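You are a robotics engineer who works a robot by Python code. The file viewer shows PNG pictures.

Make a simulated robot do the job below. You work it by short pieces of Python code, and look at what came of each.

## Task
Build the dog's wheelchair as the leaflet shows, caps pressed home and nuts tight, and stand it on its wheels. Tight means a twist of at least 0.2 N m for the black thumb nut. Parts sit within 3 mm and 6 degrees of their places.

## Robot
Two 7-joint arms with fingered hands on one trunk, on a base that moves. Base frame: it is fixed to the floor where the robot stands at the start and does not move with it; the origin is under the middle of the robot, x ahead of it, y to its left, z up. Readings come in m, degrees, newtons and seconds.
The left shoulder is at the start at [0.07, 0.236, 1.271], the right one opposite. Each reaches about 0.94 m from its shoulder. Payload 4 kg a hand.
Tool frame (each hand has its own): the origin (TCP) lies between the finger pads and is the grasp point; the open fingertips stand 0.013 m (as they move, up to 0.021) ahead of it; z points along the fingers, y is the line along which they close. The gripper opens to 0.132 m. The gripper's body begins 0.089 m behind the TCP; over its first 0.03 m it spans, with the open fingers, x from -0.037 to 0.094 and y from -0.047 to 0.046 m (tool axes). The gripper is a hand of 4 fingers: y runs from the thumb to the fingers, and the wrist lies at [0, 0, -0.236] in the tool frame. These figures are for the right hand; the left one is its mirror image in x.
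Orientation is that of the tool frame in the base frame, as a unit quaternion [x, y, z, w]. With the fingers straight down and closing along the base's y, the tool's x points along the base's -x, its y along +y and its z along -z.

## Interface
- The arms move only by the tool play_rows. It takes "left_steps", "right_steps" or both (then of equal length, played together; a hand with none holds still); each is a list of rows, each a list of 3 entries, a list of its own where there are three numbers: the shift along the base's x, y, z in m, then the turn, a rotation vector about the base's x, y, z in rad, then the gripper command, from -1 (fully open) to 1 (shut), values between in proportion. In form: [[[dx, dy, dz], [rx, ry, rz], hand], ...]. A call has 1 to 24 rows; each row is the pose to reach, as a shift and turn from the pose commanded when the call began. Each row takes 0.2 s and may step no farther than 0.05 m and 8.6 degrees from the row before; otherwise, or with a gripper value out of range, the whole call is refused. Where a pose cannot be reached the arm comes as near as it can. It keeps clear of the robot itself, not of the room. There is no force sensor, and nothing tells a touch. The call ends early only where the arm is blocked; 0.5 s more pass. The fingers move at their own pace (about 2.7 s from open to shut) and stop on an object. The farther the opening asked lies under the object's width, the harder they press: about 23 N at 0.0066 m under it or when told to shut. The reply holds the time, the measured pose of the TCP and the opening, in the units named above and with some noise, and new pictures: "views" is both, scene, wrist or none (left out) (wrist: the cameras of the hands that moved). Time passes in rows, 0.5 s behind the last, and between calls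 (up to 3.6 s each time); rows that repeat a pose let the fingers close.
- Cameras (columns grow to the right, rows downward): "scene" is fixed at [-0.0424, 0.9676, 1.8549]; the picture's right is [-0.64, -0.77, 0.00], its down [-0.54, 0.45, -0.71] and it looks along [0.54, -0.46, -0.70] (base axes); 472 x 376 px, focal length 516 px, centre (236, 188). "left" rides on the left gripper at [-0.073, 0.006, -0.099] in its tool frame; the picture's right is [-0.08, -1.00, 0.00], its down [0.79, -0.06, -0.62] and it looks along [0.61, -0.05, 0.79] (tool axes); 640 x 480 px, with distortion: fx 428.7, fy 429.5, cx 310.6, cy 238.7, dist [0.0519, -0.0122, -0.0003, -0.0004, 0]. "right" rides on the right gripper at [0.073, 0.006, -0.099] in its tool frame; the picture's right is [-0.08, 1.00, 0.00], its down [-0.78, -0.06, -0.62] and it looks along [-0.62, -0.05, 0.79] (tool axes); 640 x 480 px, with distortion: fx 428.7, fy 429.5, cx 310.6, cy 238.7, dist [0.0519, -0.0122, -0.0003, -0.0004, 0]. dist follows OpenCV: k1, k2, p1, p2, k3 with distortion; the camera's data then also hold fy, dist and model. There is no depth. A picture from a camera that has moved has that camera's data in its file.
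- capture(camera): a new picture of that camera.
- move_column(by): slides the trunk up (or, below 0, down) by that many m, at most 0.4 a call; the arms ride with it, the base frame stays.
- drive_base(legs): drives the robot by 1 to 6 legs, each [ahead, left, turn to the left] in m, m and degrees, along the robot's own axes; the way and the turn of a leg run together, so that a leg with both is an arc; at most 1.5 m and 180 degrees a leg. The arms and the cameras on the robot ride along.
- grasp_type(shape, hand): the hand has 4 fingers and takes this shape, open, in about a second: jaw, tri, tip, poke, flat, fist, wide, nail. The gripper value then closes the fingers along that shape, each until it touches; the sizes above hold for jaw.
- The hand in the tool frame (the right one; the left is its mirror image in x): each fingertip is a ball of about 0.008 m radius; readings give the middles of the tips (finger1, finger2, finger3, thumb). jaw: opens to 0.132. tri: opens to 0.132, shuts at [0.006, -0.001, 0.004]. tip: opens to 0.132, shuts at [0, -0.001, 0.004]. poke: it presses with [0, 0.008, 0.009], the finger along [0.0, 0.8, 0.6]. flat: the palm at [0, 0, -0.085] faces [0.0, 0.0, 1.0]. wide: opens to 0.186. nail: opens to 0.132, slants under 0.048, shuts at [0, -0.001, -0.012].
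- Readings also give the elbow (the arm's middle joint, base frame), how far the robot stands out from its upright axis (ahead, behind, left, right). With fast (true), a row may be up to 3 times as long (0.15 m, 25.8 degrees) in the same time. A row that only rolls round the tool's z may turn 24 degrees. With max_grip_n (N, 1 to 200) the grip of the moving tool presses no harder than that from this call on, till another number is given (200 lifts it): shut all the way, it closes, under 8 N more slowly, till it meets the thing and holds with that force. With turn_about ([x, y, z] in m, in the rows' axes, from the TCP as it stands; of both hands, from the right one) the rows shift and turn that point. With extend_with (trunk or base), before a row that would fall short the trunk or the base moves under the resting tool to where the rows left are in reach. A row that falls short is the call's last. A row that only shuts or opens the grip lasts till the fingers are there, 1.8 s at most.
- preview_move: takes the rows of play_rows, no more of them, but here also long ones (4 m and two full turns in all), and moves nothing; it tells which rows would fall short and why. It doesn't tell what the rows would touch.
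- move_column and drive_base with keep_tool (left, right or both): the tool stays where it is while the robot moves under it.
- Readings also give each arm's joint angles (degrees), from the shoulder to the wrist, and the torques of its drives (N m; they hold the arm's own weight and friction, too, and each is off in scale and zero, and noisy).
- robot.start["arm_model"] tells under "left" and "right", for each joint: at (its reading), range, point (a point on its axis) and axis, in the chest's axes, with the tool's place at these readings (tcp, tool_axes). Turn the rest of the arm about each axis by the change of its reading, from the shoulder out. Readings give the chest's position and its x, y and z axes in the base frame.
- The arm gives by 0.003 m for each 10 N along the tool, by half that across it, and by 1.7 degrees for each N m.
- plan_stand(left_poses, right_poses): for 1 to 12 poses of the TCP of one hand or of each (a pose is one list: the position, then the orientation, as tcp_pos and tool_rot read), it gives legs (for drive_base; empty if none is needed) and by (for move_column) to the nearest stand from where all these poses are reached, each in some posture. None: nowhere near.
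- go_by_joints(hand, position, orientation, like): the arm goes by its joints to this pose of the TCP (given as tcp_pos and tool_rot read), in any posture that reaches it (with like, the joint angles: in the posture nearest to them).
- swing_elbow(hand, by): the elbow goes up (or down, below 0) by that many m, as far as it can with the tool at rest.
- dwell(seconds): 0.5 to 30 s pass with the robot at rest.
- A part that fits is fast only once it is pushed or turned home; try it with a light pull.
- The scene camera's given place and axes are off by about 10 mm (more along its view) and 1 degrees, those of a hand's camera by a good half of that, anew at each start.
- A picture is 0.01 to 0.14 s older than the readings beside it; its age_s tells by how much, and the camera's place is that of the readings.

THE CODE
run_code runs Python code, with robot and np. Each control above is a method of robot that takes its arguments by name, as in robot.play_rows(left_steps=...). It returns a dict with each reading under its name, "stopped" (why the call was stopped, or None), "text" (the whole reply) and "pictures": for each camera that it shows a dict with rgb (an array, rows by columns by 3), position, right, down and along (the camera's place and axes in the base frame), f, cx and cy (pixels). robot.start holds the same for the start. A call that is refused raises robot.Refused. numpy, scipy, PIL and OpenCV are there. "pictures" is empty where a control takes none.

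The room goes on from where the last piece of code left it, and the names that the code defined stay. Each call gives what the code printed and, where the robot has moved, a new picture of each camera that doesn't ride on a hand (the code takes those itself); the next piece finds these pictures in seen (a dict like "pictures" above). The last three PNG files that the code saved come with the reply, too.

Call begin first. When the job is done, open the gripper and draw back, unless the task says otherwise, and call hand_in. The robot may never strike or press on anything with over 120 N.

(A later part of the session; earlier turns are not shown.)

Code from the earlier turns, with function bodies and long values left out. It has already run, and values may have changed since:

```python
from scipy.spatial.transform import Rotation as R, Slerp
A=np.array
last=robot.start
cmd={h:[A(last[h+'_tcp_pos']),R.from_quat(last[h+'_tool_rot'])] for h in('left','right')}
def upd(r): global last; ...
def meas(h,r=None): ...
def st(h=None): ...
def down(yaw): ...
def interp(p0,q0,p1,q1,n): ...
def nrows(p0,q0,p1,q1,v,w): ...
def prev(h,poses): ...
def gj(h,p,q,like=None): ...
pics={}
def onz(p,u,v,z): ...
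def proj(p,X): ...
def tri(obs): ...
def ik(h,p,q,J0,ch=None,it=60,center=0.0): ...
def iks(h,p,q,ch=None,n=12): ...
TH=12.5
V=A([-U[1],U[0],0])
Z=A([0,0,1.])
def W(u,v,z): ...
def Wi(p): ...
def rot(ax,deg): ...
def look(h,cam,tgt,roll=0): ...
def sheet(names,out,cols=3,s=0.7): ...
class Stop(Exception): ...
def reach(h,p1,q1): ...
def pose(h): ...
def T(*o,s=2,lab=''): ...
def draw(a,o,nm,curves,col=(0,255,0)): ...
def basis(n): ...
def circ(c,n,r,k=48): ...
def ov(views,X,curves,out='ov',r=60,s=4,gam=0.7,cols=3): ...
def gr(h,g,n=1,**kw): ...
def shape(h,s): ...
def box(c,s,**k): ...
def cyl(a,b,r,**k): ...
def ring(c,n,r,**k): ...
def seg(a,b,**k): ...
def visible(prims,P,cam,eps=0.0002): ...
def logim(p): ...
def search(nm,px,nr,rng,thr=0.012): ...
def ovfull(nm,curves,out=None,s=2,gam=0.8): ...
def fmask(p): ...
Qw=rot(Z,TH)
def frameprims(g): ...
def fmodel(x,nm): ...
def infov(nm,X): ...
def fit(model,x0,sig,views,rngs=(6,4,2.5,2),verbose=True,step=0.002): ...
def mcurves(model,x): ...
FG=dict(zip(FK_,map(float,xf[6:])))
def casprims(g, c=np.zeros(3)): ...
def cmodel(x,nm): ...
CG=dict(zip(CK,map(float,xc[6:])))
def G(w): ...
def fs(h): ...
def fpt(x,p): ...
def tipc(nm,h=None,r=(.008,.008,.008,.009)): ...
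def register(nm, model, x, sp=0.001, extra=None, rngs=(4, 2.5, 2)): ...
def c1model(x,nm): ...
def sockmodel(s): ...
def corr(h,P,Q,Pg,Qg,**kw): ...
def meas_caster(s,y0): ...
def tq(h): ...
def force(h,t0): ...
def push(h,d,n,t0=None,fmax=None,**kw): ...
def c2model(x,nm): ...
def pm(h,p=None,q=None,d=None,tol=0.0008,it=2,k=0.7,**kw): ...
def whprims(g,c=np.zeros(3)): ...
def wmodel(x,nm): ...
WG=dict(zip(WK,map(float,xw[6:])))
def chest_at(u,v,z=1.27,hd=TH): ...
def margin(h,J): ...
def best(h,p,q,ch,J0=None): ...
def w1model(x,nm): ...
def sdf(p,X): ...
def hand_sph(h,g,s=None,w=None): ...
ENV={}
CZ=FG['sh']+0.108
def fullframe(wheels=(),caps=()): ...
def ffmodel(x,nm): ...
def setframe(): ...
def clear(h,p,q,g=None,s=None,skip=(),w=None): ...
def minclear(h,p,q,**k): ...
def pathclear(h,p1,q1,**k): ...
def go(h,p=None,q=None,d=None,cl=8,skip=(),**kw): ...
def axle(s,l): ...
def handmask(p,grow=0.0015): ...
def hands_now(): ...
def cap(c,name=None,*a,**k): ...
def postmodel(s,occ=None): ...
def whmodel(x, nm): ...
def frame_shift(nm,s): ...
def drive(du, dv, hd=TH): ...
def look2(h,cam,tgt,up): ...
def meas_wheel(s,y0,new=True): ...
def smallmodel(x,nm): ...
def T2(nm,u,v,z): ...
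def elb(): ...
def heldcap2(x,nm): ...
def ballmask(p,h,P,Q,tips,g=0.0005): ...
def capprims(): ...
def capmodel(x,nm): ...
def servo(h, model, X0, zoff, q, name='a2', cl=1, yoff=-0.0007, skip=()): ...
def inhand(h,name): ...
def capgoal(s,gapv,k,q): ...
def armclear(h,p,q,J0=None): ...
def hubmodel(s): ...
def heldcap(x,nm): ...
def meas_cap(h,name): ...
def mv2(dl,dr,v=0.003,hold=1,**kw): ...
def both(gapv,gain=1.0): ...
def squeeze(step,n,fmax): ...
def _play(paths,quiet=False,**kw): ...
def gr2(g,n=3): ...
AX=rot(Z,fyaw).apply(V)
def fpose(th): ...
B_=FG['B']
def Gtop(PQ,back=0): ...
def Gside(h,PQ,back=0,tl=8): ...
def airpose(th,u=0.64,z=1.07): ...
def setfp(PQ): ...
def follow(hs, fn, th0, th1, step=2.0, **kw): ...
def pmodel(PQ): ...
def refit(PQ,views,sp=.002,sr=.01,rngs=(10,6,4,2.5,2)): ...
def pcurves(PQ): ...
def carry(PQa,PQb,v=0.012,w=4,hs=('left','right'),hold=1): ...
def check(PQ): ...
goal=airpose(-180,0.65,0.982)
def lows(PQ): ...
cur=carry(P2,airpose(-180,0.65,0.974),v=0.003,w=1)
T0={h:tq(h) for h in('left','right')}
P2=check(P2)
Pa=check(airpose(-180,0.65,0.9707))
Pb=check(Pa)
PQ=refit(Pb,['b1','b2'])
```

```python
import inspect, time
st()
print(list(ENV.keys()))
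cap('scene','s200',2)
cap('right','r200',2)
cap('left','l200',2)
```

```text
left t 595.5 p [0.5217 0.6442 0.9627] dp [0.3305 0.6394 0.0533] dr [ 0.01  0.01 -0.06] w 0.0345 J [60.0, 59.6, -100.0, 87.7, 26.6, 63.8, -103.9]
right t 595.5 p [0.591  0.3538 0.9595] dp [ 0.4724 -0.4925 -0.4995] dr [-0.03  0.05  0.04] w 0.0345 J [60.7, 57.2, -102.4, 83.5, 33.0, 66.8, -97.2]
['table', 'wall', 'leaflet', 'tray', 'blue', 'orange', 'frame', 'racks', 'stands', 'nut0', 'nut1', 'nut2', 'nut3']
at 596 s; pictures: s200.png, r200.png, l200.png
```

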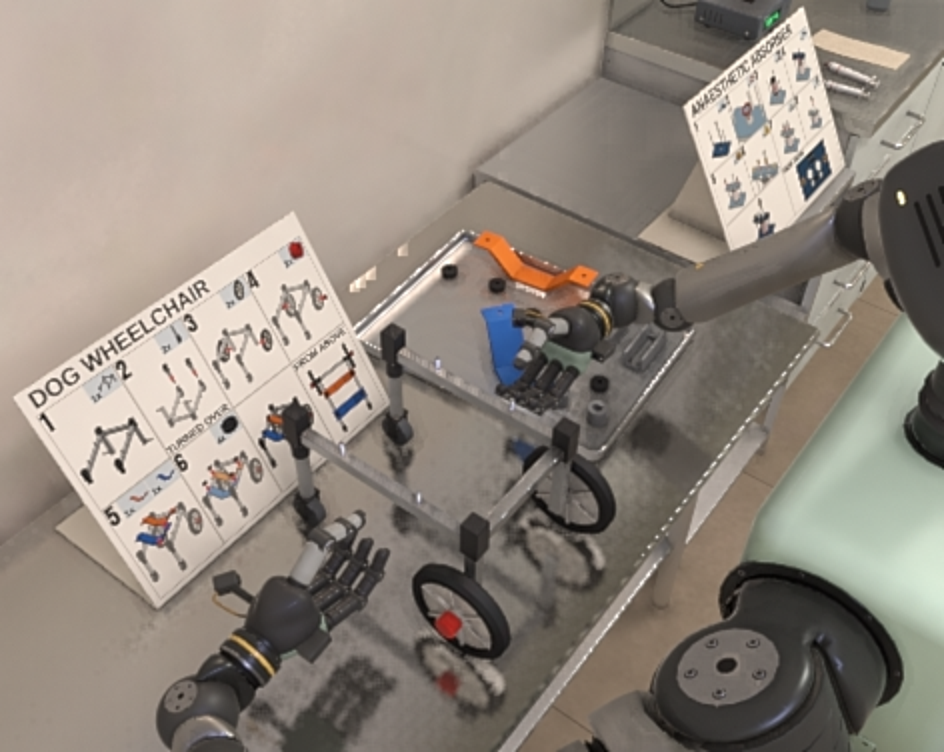

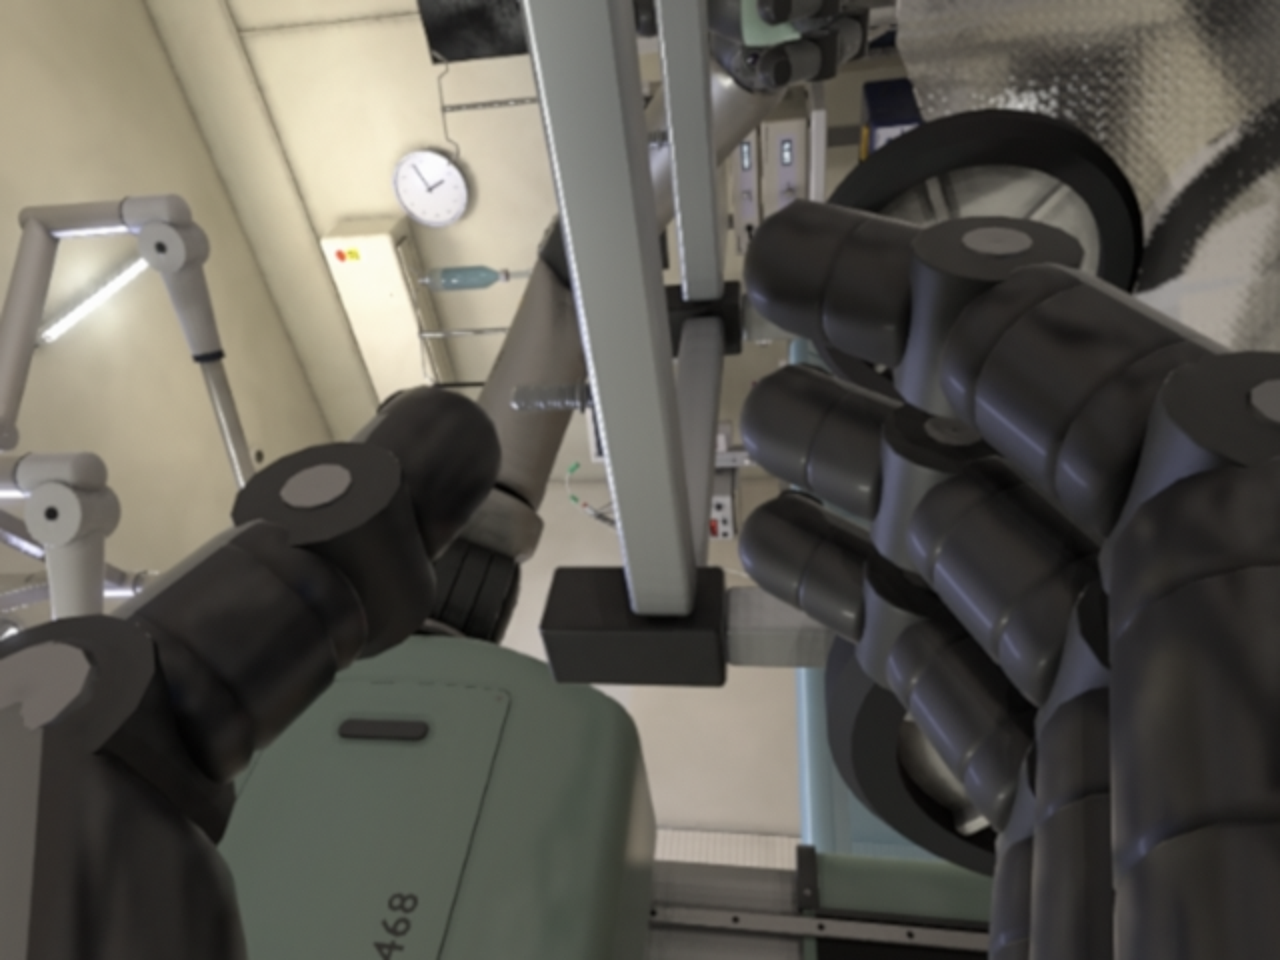

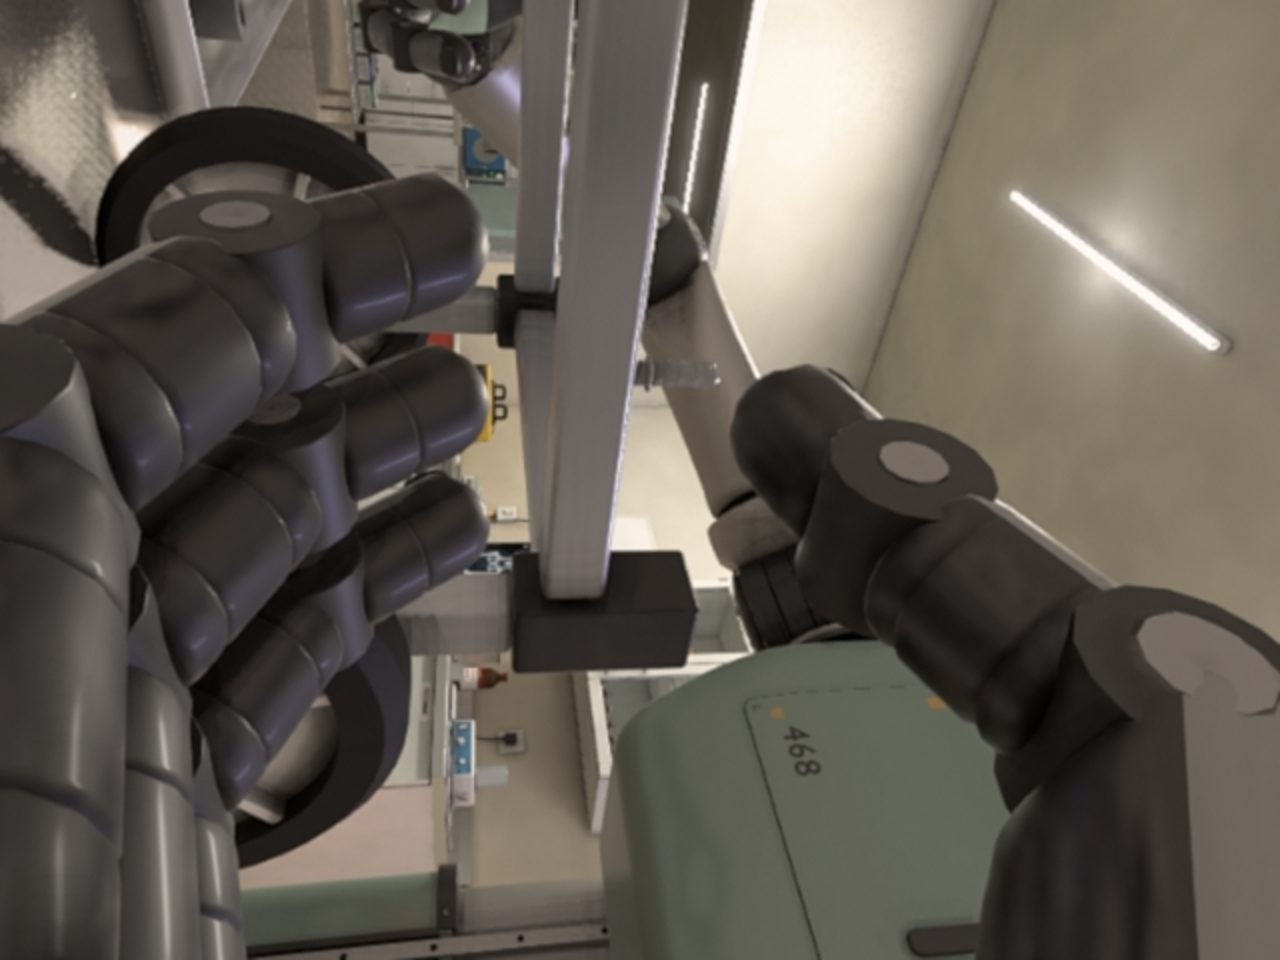

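```python
for k,v in ENV.items():
    print(k, type(v), (np.array(v).shape if not callable(v) else ''), )
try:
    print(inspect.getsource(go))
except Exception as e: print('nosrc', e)
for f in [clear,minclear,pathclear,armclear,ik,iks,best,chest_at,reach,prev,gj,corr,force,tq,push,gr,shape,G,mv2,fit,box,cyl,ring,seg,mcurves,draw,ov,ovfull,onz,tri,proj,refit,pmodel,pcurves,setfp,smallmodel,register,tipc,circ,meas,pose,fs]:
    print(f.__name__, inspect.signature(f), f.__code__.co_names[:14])
print(PQ[0], PQ[1].as_quat() if hasattr(PQ[1],'as_quat') else PQ[1])
print(cmd)
print(pics['r200'].keys())
```

```text
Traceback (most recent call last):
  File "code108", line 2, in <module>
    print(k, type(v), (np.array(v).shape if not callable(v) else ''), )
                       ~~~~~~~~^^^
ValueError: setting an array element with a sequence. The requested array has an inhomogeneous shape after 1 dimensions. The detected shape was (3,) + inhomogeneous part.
at 596 s; pictures: none, as the robot has not moved
```

```python
for k,v in ENV.items():
    print(k, type(v).__name__, len(v), str(v)[:260].replace('\n',' '))
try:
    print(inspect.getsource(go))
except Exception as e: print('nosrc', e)
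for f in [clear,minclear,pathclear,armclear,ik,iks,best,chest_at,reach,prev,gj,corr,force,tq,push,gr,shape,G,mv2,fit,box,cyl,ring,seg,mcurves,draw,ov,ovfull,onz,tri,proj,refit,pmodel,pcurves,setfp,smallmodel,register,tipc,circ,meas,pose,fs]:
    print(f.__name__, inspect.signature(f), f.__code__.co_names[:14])
print(PQ[0], PQ[1].as_quat() if hasattr(PQ[1],'as_quat') else PQ[1])
print(cmd)
print(pics['r200'].keys())
```

```text
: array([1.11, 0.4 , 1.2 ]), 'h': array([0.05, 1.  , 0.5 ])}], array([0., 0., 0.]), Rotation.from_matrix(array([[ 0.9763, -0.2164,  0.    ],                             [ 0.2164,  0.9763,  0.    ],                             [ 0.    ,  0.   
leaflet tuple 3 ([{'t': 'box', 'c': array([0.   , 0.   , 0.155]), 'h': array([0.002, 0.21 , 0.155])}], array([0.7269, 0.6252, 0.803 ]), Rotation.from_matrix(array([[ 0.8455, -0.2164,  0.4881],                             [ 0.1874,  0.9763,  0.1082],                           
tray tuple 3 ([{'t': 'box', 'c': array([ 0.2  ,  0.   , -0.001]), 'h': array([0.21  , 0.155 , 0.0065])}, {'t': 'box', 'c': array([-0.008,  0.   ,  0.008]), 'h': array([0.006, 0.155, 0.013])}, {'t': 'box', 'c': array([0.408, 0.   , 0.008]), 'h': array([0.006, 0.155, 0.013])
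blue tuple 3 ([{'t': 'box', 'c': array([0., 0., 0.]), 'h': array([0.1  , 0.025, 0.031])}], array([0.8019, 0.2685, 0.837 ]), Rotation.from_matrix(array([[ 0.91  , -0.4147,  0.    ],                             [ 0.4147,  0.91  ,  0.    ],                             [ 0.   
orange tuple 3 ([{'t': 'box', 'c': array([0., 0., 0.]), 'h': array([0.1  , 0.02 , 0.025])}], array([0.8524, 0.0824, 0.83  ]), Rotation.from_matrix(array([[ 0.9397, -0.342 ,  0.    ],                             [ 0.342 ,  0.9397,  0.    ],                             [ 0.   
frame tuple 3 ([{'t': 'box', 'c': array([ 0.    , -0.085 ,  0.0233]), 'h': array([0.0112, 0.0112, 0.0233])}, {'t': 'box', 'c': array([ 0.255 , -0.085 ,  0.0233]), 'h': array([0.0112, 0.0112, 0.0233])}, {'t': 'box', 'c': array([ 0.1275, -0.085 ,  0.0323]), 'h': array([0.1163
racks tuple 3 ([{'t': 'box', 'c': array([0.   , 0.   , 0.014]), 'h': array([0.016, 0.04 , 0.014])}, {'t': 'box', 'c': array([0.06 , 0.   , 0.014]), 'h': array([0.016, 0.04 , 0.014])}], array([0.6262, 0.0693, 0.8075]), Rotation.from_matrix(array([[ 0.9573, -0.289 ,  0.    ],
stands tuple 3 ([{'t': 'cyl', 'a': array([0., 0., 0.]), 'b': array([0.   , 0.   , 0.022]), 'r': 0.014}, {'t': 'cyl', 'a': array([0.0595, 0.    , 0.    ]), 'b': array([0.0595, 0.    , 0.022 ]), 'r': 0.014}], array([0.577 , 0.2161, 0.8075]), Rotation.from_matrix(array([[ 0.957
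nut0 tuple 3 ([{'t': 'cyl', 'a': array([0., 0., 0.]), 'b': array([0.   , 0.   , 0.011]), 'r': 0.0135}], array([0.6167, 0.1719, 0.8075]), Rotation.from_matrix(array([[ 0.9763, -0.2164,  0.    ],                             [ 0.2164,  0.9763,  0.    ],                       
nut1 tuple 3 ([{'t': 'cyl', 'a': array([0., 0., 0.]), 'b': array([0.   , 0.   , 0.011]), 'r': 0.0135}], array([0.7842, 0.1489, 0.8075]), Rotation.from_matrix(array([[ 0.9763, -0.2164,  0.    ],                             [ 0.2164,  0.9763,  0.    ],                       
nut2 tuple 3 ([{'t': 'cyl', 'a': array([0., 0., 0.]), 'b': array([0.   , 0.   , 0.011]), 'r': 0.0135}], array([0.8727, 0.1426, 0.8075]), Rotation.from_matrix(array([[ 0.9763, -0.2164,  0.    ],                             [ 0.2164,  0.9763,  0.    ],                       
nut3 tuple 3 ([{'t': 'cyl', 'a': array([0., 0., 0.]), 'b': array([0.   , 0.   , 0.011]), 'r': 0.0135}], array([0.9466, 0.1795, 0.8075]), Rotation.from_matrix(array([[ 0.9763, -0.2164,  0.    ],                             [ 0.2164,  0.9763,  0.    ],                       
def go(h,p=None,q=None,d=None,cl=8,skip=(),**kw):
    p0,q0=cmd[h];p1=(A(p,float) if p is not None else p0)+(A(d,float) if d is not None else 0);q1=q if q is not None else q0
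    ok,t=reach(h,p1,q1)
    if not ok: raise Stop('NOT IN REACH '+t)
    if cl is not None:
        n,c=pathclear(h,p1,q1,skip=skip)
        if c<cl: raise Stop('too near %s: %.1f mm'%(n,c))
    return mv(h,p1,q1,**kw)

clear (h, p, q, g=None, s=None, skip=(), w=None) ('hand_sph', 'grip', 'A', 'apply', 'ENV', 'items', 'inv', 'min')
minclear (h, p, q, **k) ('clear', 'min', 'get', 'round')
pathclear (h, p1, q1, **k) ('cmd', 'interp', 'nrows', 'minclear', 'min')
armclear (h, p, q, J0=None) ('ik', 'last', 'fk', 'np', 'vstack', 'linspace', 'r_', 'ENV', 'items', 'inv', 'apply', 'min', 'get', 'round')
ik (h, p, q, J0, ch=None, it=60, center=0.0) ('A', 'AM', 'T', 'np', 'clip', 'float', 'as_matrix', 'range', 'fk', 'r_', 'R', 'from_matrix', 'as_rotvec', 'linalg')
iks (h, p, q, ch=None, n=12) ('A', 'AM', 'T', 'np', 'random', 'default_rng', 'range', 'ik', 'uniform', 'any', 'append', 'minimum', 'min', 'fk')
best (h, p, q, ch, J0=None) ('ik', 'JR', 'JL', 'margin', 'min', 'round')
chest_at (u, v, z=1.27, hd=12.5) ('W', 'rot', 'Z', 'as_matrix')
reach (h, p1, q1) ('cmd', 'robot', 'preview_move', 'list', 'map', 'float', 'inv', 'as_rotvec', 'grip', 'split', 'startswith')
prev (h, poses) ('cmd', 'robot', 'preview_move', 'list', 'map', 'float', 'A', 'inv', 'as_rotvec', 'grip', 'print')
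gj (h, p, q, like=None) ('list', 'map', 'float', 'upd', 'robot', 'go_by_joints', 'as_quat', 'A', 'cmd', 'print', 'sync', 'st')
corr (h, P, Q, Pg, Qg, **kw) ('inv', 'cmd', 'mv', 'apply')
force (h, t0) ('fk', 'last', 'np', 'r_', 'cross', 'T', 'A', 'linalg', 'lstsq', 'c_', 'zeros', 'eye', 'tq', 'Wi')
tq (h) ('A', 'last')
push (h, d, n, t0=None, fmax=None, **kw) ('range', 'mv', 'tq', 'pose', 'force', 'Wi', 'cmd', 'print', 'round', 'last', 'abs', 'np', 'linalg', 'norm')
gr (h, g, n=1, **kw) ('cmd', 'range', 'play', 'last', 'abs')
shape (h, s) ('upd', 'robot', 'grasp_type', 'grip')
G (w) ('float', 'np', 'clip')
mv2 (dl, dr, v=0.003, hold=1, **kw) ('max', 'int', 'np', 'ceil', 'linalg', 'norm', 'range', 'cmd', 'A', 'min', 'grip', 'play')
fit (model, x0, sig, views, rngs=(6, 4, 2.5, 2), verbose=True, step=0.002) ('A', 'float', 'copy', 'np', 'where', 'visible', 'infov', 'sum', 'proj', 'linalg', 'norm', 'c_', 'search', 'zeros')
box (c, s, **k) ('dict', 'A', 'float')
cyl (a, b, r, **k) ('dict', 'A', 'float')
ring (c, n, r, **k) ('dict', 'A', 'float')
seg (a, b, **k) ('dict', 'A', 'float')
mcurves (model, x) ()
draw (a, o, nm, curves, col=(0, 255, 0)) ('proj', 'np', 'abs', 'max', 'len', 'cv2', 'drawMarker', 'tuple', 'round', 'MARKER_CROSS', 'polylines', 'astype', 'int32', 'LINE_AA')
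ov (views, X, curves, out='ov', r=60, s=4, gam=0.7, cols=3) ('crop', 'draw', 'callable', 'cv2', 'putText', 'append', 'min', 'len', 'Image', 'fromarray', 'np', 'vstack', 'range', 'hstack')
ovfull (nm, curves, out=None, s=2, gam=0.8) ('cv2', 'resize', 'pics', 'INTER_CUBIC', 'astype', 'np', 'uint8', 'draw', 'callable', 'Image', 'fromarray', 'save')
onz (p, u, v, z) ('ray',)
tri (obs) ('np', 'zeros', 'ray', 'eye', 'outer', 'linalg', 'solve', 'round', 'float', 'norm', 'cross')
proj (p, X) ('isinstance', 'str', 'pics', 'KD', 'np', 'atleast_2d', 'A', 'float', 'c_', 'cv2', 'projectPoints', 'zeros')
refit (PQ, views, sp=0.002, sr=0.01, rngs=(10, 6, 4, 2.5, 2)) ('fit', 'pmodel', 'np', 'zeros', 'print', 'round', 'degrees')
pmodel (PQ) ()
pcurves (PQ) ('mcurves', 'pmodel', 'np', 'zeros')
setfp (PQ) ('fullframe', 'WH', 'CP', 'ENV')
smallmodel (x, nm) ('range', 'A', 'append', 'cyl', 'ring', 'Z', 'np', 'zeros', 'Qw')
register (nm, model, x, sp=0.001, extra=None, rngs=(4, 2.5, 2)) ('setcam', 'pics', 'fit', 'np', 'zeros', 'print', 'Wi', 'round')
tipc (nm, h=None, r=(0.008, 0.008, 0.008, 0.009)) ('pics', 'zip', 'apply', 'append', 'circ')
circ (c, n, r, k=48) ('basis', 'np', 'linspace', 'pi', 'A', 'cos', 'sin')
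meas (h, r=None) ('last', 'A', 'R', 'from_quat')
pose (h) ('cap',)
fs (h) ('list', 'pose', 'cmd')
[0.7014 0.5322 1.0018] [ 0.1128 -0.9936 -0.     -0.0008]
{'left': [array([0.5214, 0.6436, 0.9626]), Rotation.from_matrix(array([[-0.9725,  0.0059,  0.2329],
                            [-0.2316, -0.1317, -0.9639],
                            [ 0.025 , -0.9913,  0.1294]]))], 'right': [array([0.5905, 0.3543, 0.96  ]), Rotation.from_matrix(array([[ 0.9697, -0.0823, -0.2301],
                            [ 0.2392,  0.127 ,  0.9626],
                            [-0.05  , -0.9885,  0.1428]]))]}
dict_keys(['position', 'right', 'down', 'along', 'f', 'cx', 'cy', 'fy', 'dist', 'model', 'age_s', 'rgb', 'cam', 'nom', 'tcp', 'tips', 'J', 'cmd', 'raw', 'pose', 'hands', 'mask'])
at 596 s; pictures: none, as the robot has not moved
```

```python
for h in('left','right'):
    print(h, pathclear(h,cmd[h][0]+Z*0.12,cmd[h][1]), reach(h,cmd[h][0]+Z*0.12,cmd[h][1]))
mv2(V*0.015+Z*0.0,-V*0.015+Z*0.0,v=0.015,hold=0)
mv2(Z*0.12,Z*0.12,v=0.03,hold=0)
r=upd(robot.move_column(by=0.05));print(r['stopped'])
fs('left');fs('right');st()
print(last['chest'] if 'chest' in last else [k for k in last.keys()])
cap('scene','s201',2)
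```

```text
left ('frame', np.float64(40.0)) (True, 'every row is in reach')
right ('frame', np.float64(39.1)) (True, 'every row is in reach')
None
left t 598.7 p [0.5201 0.6589 1.1287] dp [ 0.5758  0.7607 -0.3906] dr [-0.04  0.08 -0.03] w 0.0345 J [71.8, 69.1, -98.3, 99.6, 20.6, 60.5, -96.9]
right t 598.7 p [0.5927 0.3379 1.1289] dp [-0.4402 -0.3822 -0.8482] dr [-0.02 -0.1   0.04] w 0.0347 J [73.9, 67.4, -102.2, 96.7, 26.4, 63.4, -91.4]
['stopped', 'text', 'time', 'left_tcp_pos', 'left_tool_rot', 'left_gripper_width', 'left_shape', 'left_fingertips', 'left_joint angles', 'left_joint torques', 'left_elbow', 'right_tcp_pos', 'right_tool_rot', 'right_gripper_width', 'right_shape', 'right_fingertips', 'right_joint angles', 'right_joint torques', 'right_elbow', 'trunk travel left (down, up)', 'robot x, y, heading', 'stands out', 'chest position', 'chest axes', 'pictures']
at 599 s; pictures: scene, s201.png
```

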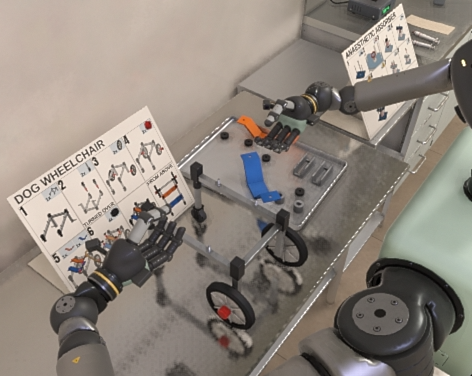

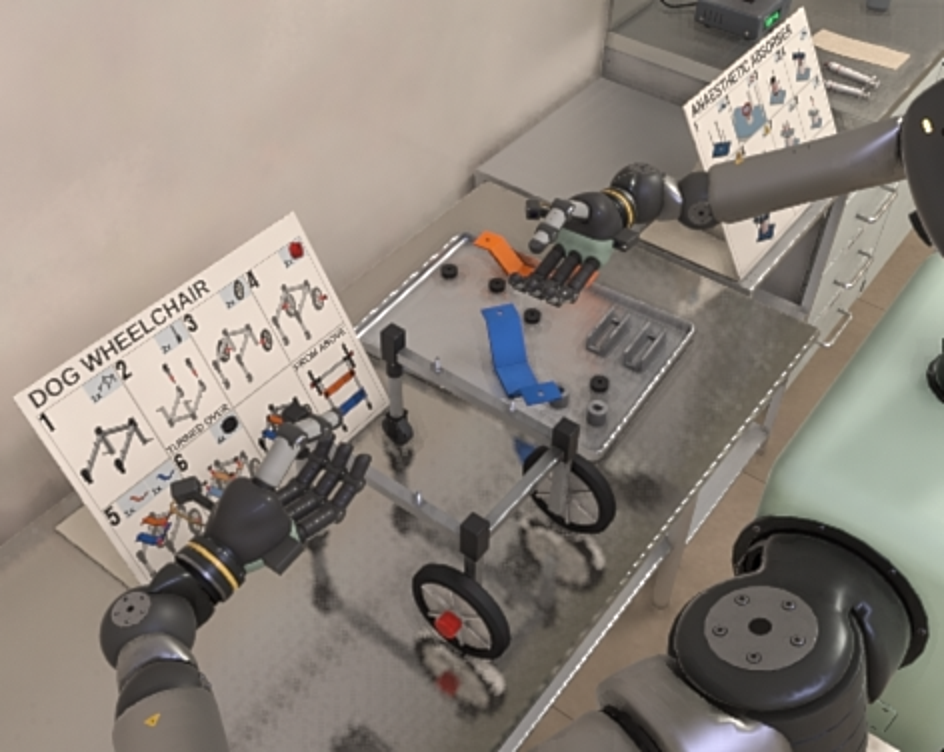

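```python
qR=down(90+TH);qL=down(-90+TH)
def trial(h,poses,J=None):
    J=A(last[h+'_joint angles']) if J is None else J;p0,q0=cmd[h]
    for p1,q1 in poses:
        cm=1e9
        for a,b in interp(p0,q0,p1,q1,nrows(p0,q0,p1,q1,0.02,8)):
            J,e=ik(h,a,b,J);c=minclear(h,a,b)
            if c[1]<cm:cm=c[1];nm=c[0]
        print(h,Wi(p1),'e %.3f'%e,J.round(),nm,cm);p0,q0=p1,q1
pr_=W(0.63,0.17,1.13);pl_=W(0.63,0.57,1.13)
trial('right',[(pr_,down(180+TH)),(pr_,qR)])
trial('right',[(pr_,down(0+TH)),(pr_,qR)])
trial('left',[(pl_,down(180+TH)),(pl_,qL)])
trial('left',[(pl_,down(0+TH)),(pl_,qL)])
```

```text
right [0.63 0.17 1.13] e 0.000 [ 128.   36. -112.  107.  -83.   29.  -23.] frame 121.7
right [0.63 0.17 1.13] e 0.000 [ 128.   36. -112.  107.  -83.   29.   67.] frame 143.7
right [0.63 0.17 1.13] e 0.090 [ 155.   16. -146.  113.  -34.   44. -171.] frame 121.5
right [0.63 0.17 1.13] e 0.407 [ 169.  -22. -146.  129.   21.   50. -171.] frame 143.7
left [0.63 0.57 1.13] e 0.000 [ 128.   37. -113.  107.  -83.   29.  -25.] frame 120.4
left [0.63 0.57 1.13] e 0.000 [ 128.   37. -113.  107.  -83.   29.   65.] frame 147.5
left [0.63 0.57 1.13] e 0.096 [ 155.   17. -146.  113.  -35.   44. -171.] frame 120.5
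left [0.63 0.57 1.13] e 0.412 [ 169.  -22. -146.  130.   19.   48. -171.] frame 147.5
at 599 s; pictures: none, as the robot has not moved
```

```python
for h,p,q in(('right',pr_,qR),('left',pl_,qL)):
    go(h,p,down(180+TH),cl=40);st(h)
    go(h,p,q,cl=40);st(h)
elb()
print(last['chest position'],last['robot x, y, heading'])
```

```text
right t 602.9 p [0.5796 0.3021 1.1296] dp [ 1.3282 -0.2273 -0.4   ] dr [-0.02  0.16 -0.16] w 0.0347 J [130.9, 36.4, -115.7, 108.1, -80.4, 30.5, -22.9]
right t 605.6 p [0.5791 0.301  1.1286] dp [ 0.8282 -1.3273 -1.4   ] dr [-0.    0.   -0.33] w 0.0347 J [136.0, 34.4, -123.3, 109.3, -73.5, 33.0, 69.1]
left t 609.4 p [0.4917 0.6932 1.1315] dp [0.0041 0.3543 1.5   ] dr [ 0.    0.   -0.16] w 0.0344 J [128.1, 37.6, -111.6, 107.8, -83.9, 28.8, -24.2]
left t 612.4 p [0.4921 0.6934 1.1316] dp [0.4041 0.5543 1.6   ] dr [-0.02  0.23 -0.21] w 0.0344 J [137.3, 34.0, -124.7, 109.3, -72.6, 34.1, 68.1]
left elbow [0.4186 0.7731 1.4848]
right elbow [ 0.4249 -0.0426  1.4809]
[0.054, 0.3876, 1.2752] [0.049, 0.3905, 12.7]
at 612 s; pictures: scene
```

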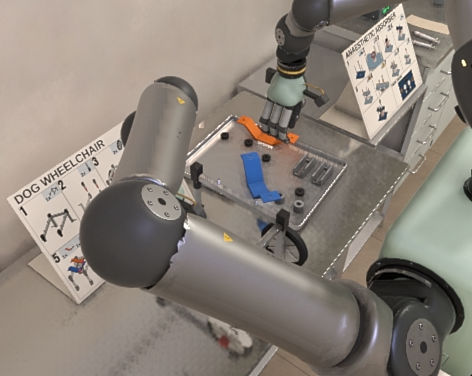

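```python
go('left',W(0.56,0.62,1.15),qL,cl=40)
go('right',W(0.58,0.15,1.15),qR,cl=40)
drive(0.215,0.28)
st()
ENV['blue']=([box([0,0,0],[0.22,0.12,0.062])],W(0.79,0.085,0.837),Qw)
p,q=look('right',W(0.66,0.03,1.13),W(0.80,0.03,0.82));print(Wi(p))
go('right',p,q,cl=30,hold=1)
cap('right','t200',2)
```

```text
stopped None base [0.2126 0.276 ] 12.4
left t 616.0 p [0.5132 0.6568 1.1509] dp [ 0.4325  0.2469 -0.096 ] dr [ 0.05 -0.02  0.07] w 0.0344 J [147.0, 46.2, -126.0, 122.7, -77.8, 35.5, 67.6]
right t 616.0 p [0.6347 0.1992 1.1471] dp [ 0.2682 -0.5452 -0.0876] dr [ 0.05 -0.04  0.01] w 0.0347 J [144.5, 39.9, -125.3, 119.8, -73.2, 35.8, 72.7]
[0.7078 0.0298 1.0163]
at 617 s; pictures: scene, t200.png
```

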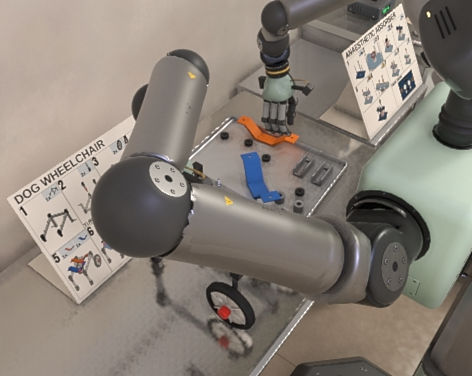

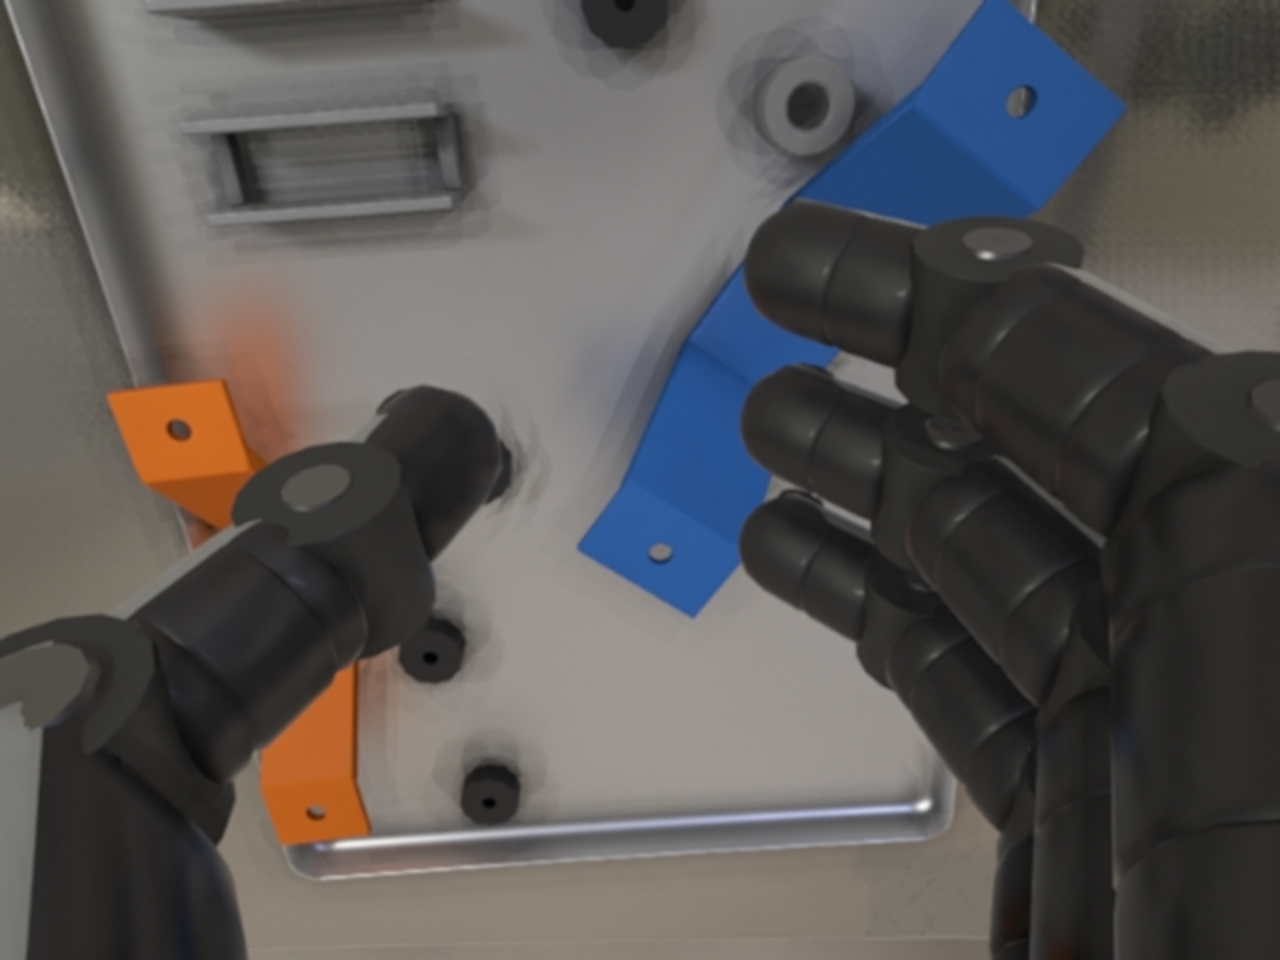

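```python
gr('right',-1)
vs=[('t201',(0.66,0.06,1.11),(0.78,0.07,0.82)),('t202',(0.72,0.14,1.10),(0.78,0.07,0.82)),('t203',(0.70,-0.02,1.08),(0.80,0.06,0.82)),
    ('t204',(0.72,-0.10,1.08),(0.86,-0.09,0.82)),('t205',(0.76,0.01,1.08),(0.87,-0.09,0.82)),('t206',(0.73,-0.17,1.07),(0.86,-0.09,0.82))]
for n,c,t in vs:
    p,q=look('right',W(*c),W(*t))
    try:
        go('right',p,q,cl=25,hold=1);cap('right',n,sv=False)
    except Stop as e: print(n,e)
sheet([v[0] for v in vs if v[0] in pics],'sh',cols=3,s=0.9)
```

```text
at 629 s; pictures: scene, sh.png
```

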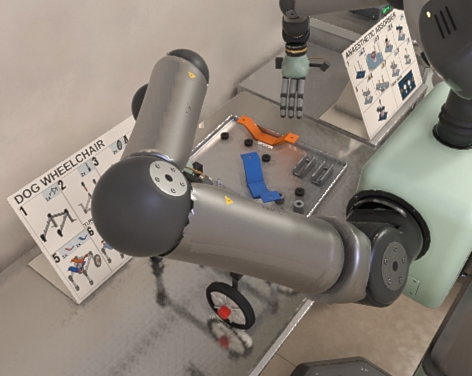

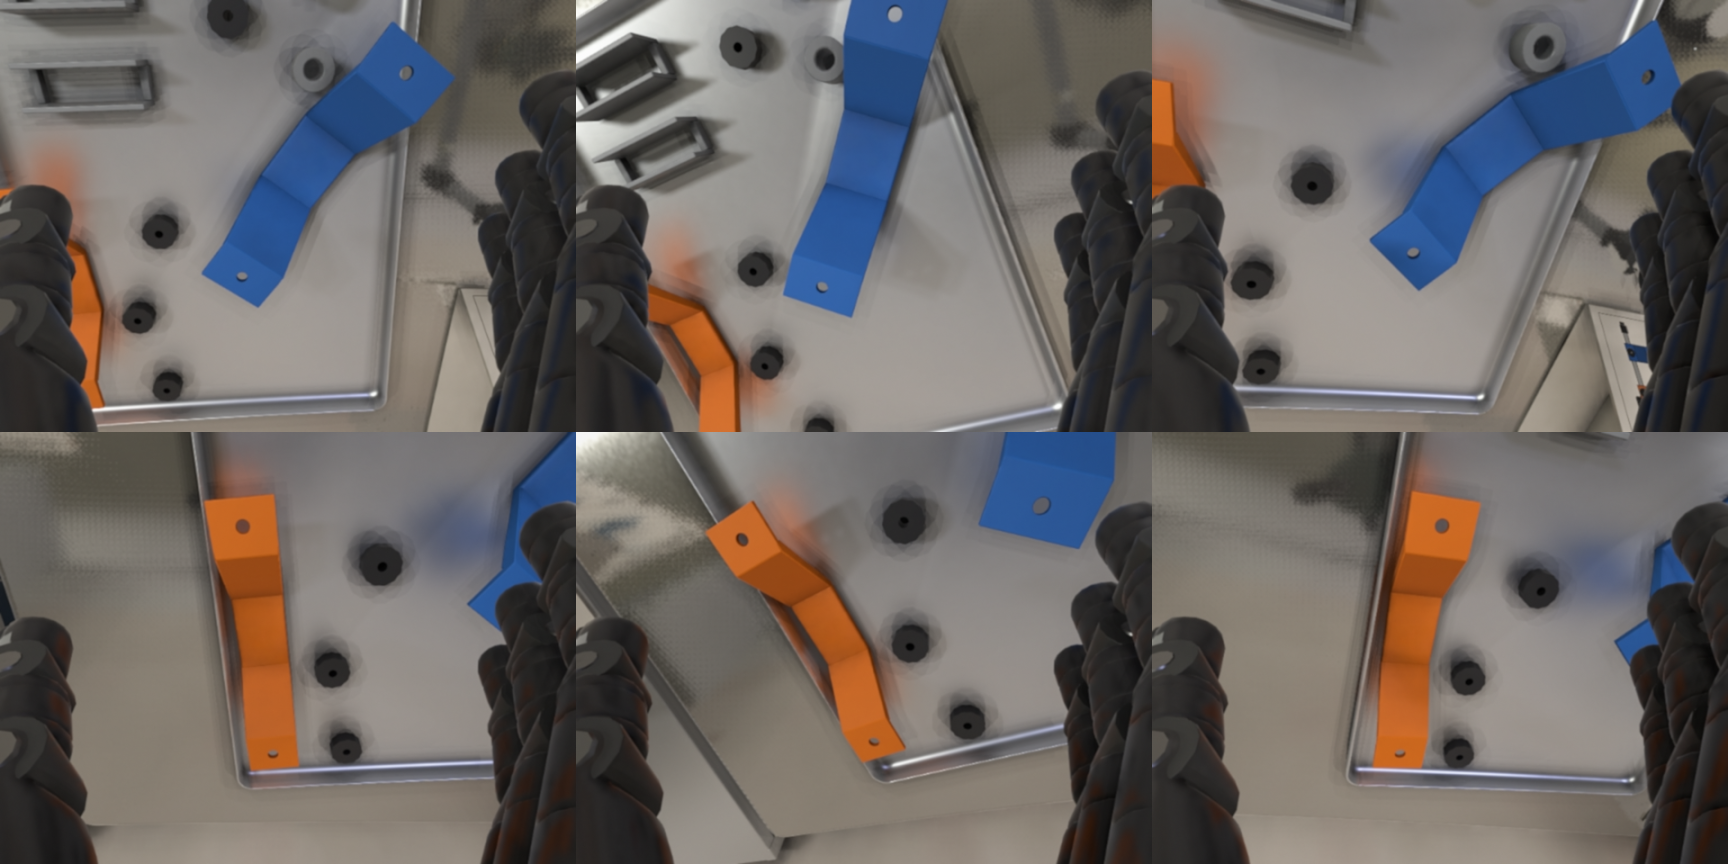

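```python
s=0.9
B={}
for lab,a,b in[('fo1',(202,273),(218,240)),('fo2',(258,307),(267,290)),('fi1',(224,243),(256,210)),('fi2',(284,276),(304,261)),('bf1',(260,177),(293,147)),('bf2',(310,206),(329,196)),('bn1',(306,116),(359,94)),('bn2',(355,152),(390,148)),('ni1',(355,73),(454,57)),('ni2',(417,121),(488,131)),('hf',(242,276),(261,253)),('hn',(406,73),(496,77))]:
    B[lab]=T(('t201',*a),('t203',*b),s=s,lab=lab)
O={}
for lab,a,b in[('no1',(204,69),(131,102)),('no2',(274,63),(177,70)),('ni1',(218,126),(162,152)),('ni2',(279,122),(209,116)),('bn1',(234,167),(214,175)),('bn2',(283,163),(253,156)),('hn',(242,94),(166,108)),('hf',(273,322),(298,310))]:
    O[lab]=T(('t204',*a),('t205',*b),s=s,lab=lab)
print(np.linalg.norm(B['hf']-B['hn']),np.linalg.norm(O['hf']-O['hn']))
```

```text
fo1 [0.8085 0.0169 0.8612] [0.0, 0.0]
fo2 [0.836  0.0576 0.863 ] [0.3, 0.3]
fi1 [0.7826 0.0332 0.8639] [0.2, 0.2]
fi2 [0.8109 0.0762 0.8599] [0.3, 0.3]
bf1 [0.7491 0.0563 0.8143] [0.5, 0.5]
bf2 [0.7776 0.0987 0.8049] [1.3, 1.3]
bn1 [0.702  0.0895 0.8115] [0.6, 0.6]
bn2 [0.7299 0.1306 0.806 ] [0.2, 0.2]
ni1 [0.6692 0.1106 0.8678] [1.0, 1.0]
ni2 [0.6968 0.1523 0.8668] [0.7, 0.7]
hf [0.8108 0.0456 0.8614] [0.4, 0.4]
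hn [0.6694 0.1411 0.8657] [0.1, 0.1]
no1 [ 0.7567 -0.1365  0.8499] [1.2, 1.2]
no2 [ 0.7519 -0.0986  0.8504] [0.7, 0.7]
ni1 [ 0.7886 -0.1306  0.8541] [3.5, 3.5]
ni2 [ 0.7833 -0.0945  0.8476] [0.3, 0.3]
bn1 [ 0.825  -0.1246  0.8175] [1.1, 1.1]
bn2 [ 0.8217 -0.0901  0.8163] [1.1, 1.1]
hn [ 0.7683 -0.116   0.8515] [0.7, 0.7]
hf [ 0.936  -0.0945  0.8522] [0.6, 0.6]
0.17059389283721121 0.169081348796006
at 629 s; pictures: none, as the robot has not moved
```

```python
def slingprims(g,cam=None):
    w,xo,xi,xb,D,rh,t=g
    prof=[(-xo,0),(-xi,0),(-xb,-D),(xb,-D),(xi,0),(xo,0)];pr=[]
    for (x0,z0),(x1,z1) in zip(prof[:-1],prof[1:]):
        n=A([-(z1-z0),0,x1-x0]);n/=np.linalg.norm(n)
        for s in(-1,1):
            a,b=A([x0,s*w,z0]),A([x1,s*w,z1])
            if cam is not None:
                above=(cam-a)@n>0;side=s*cam[1]>w
                if above==side: a=a-n*t;b=b-n*t
            pr.append(seg(a,b))
    for x,z in prof[1:-1]: pr.append(seg([x,-w,z],[x,w,z]))
    for s in(-1,1):
        z=-t if cam is not None and s*cam[0]>xo else 0
        pr+=[seg([s*xo,-w,z],[s*xo,w,z]),ring([s*0.085,0,0],Z,rh)]
    return pr
def slmodel(x,nm):
    P=W(*x[:3]);Q=rot(Z,TH+np.degrees(x[3]))*R.from_rotvec([x[4],x[5],0])
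    cam=Q.inv().apply(pics[nm]['position']-P) if nm else None
    return slingprims(x[6:13],cam),P,Q
def init(D_,w,dep):
    c=Wi((D_['hf']+D_['hn'])/2);d=Wi(D_['hf']-D_['hn']);return A([*c,np.arctan2(d[1],d[0]),0,0,w,0.099,0.069,0.028,dep,0.0035,0.002])
sg=[.002]*3+[.02,.002,.002,.001,.002,.002,.002,.003,.0005,.0005]
xb_=fit(slmodel,init(B,0.025,0.055),sg,['t200','t201','t202','t203'],rngs=(8,5,3,2,2));print(xb_,np.degrees(xb_[3]))
xo_=fit(slmodel,init(O,0.019,0.042),sg,['t204','t205','t206','t202'],rngs=(8,5,3,2,2));print(xo_,np.degrees(xo_[3]))
ov(['t201','t202','t203'],W(*xb_[:3])-Z*0.02,mcurves(slmodel,xb_),'ovb',r=190,s=2,gam=0.9,cols=3)
ov(['t204','t205','t206'],W(*xo_[:3])-Z*0.02,mcurves(slmodel,xo_),'ovo',r=190,s=2,gam=0.9,cols=3)
```

```text
[('t200', 268, 0.42), ('t201', 421, 0.27), ('t202', 390, 0.39), ('t203', 405, 0.44)]
[ 0.7391  0.0932  0.8642 -0.6035  0.0003  0.0007  0.0249  0.1001  0.0688  0.0279  0.0541  0.0037  0.0029] -34.578983175881355
[('t204', 370, 0.43), ('t205', 365, 0.9), ('t206', 354, 0.52), ('t202', 171, 0.28)]
[ 0.8526 -0.1054  0.8502  0.124   0.001  -0.0008  0.0188  0.1003  0.0679  0.0285  0.0389  0.0037  0.0012] 7.1057100690844335
at 629 s; pictures: none, as the robot has not moved
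```

```python
import os
print(os.getcwd(),[ (f,os.path.getsize(f),time.time()-os.path.getmtime(f)) for f in os.listdir('.') if f.startswith('ovb') or f.startswith('ovo')])
ov(['t201','t202','t203'],W(*xb_[:3])-Z*0.02,mcurves(slmodel,xb_),'ovb2',r=170,s=2,gam=0.9,cols=3)
ov(['t204','t205','t206'],W(*xo_[:3])-Z*0.02,mcurves(slmodel,xo_),'ovo2',r=170,s=2,gam=0.9,cols=3)
```

```text
/workdir/runs/start0 [('ovb.png', 907540, 9.54966688156128), ('ovo.png', 868721, 8.83768630027771)]
at 629 s; pictures: none, as the robot has not moved
```

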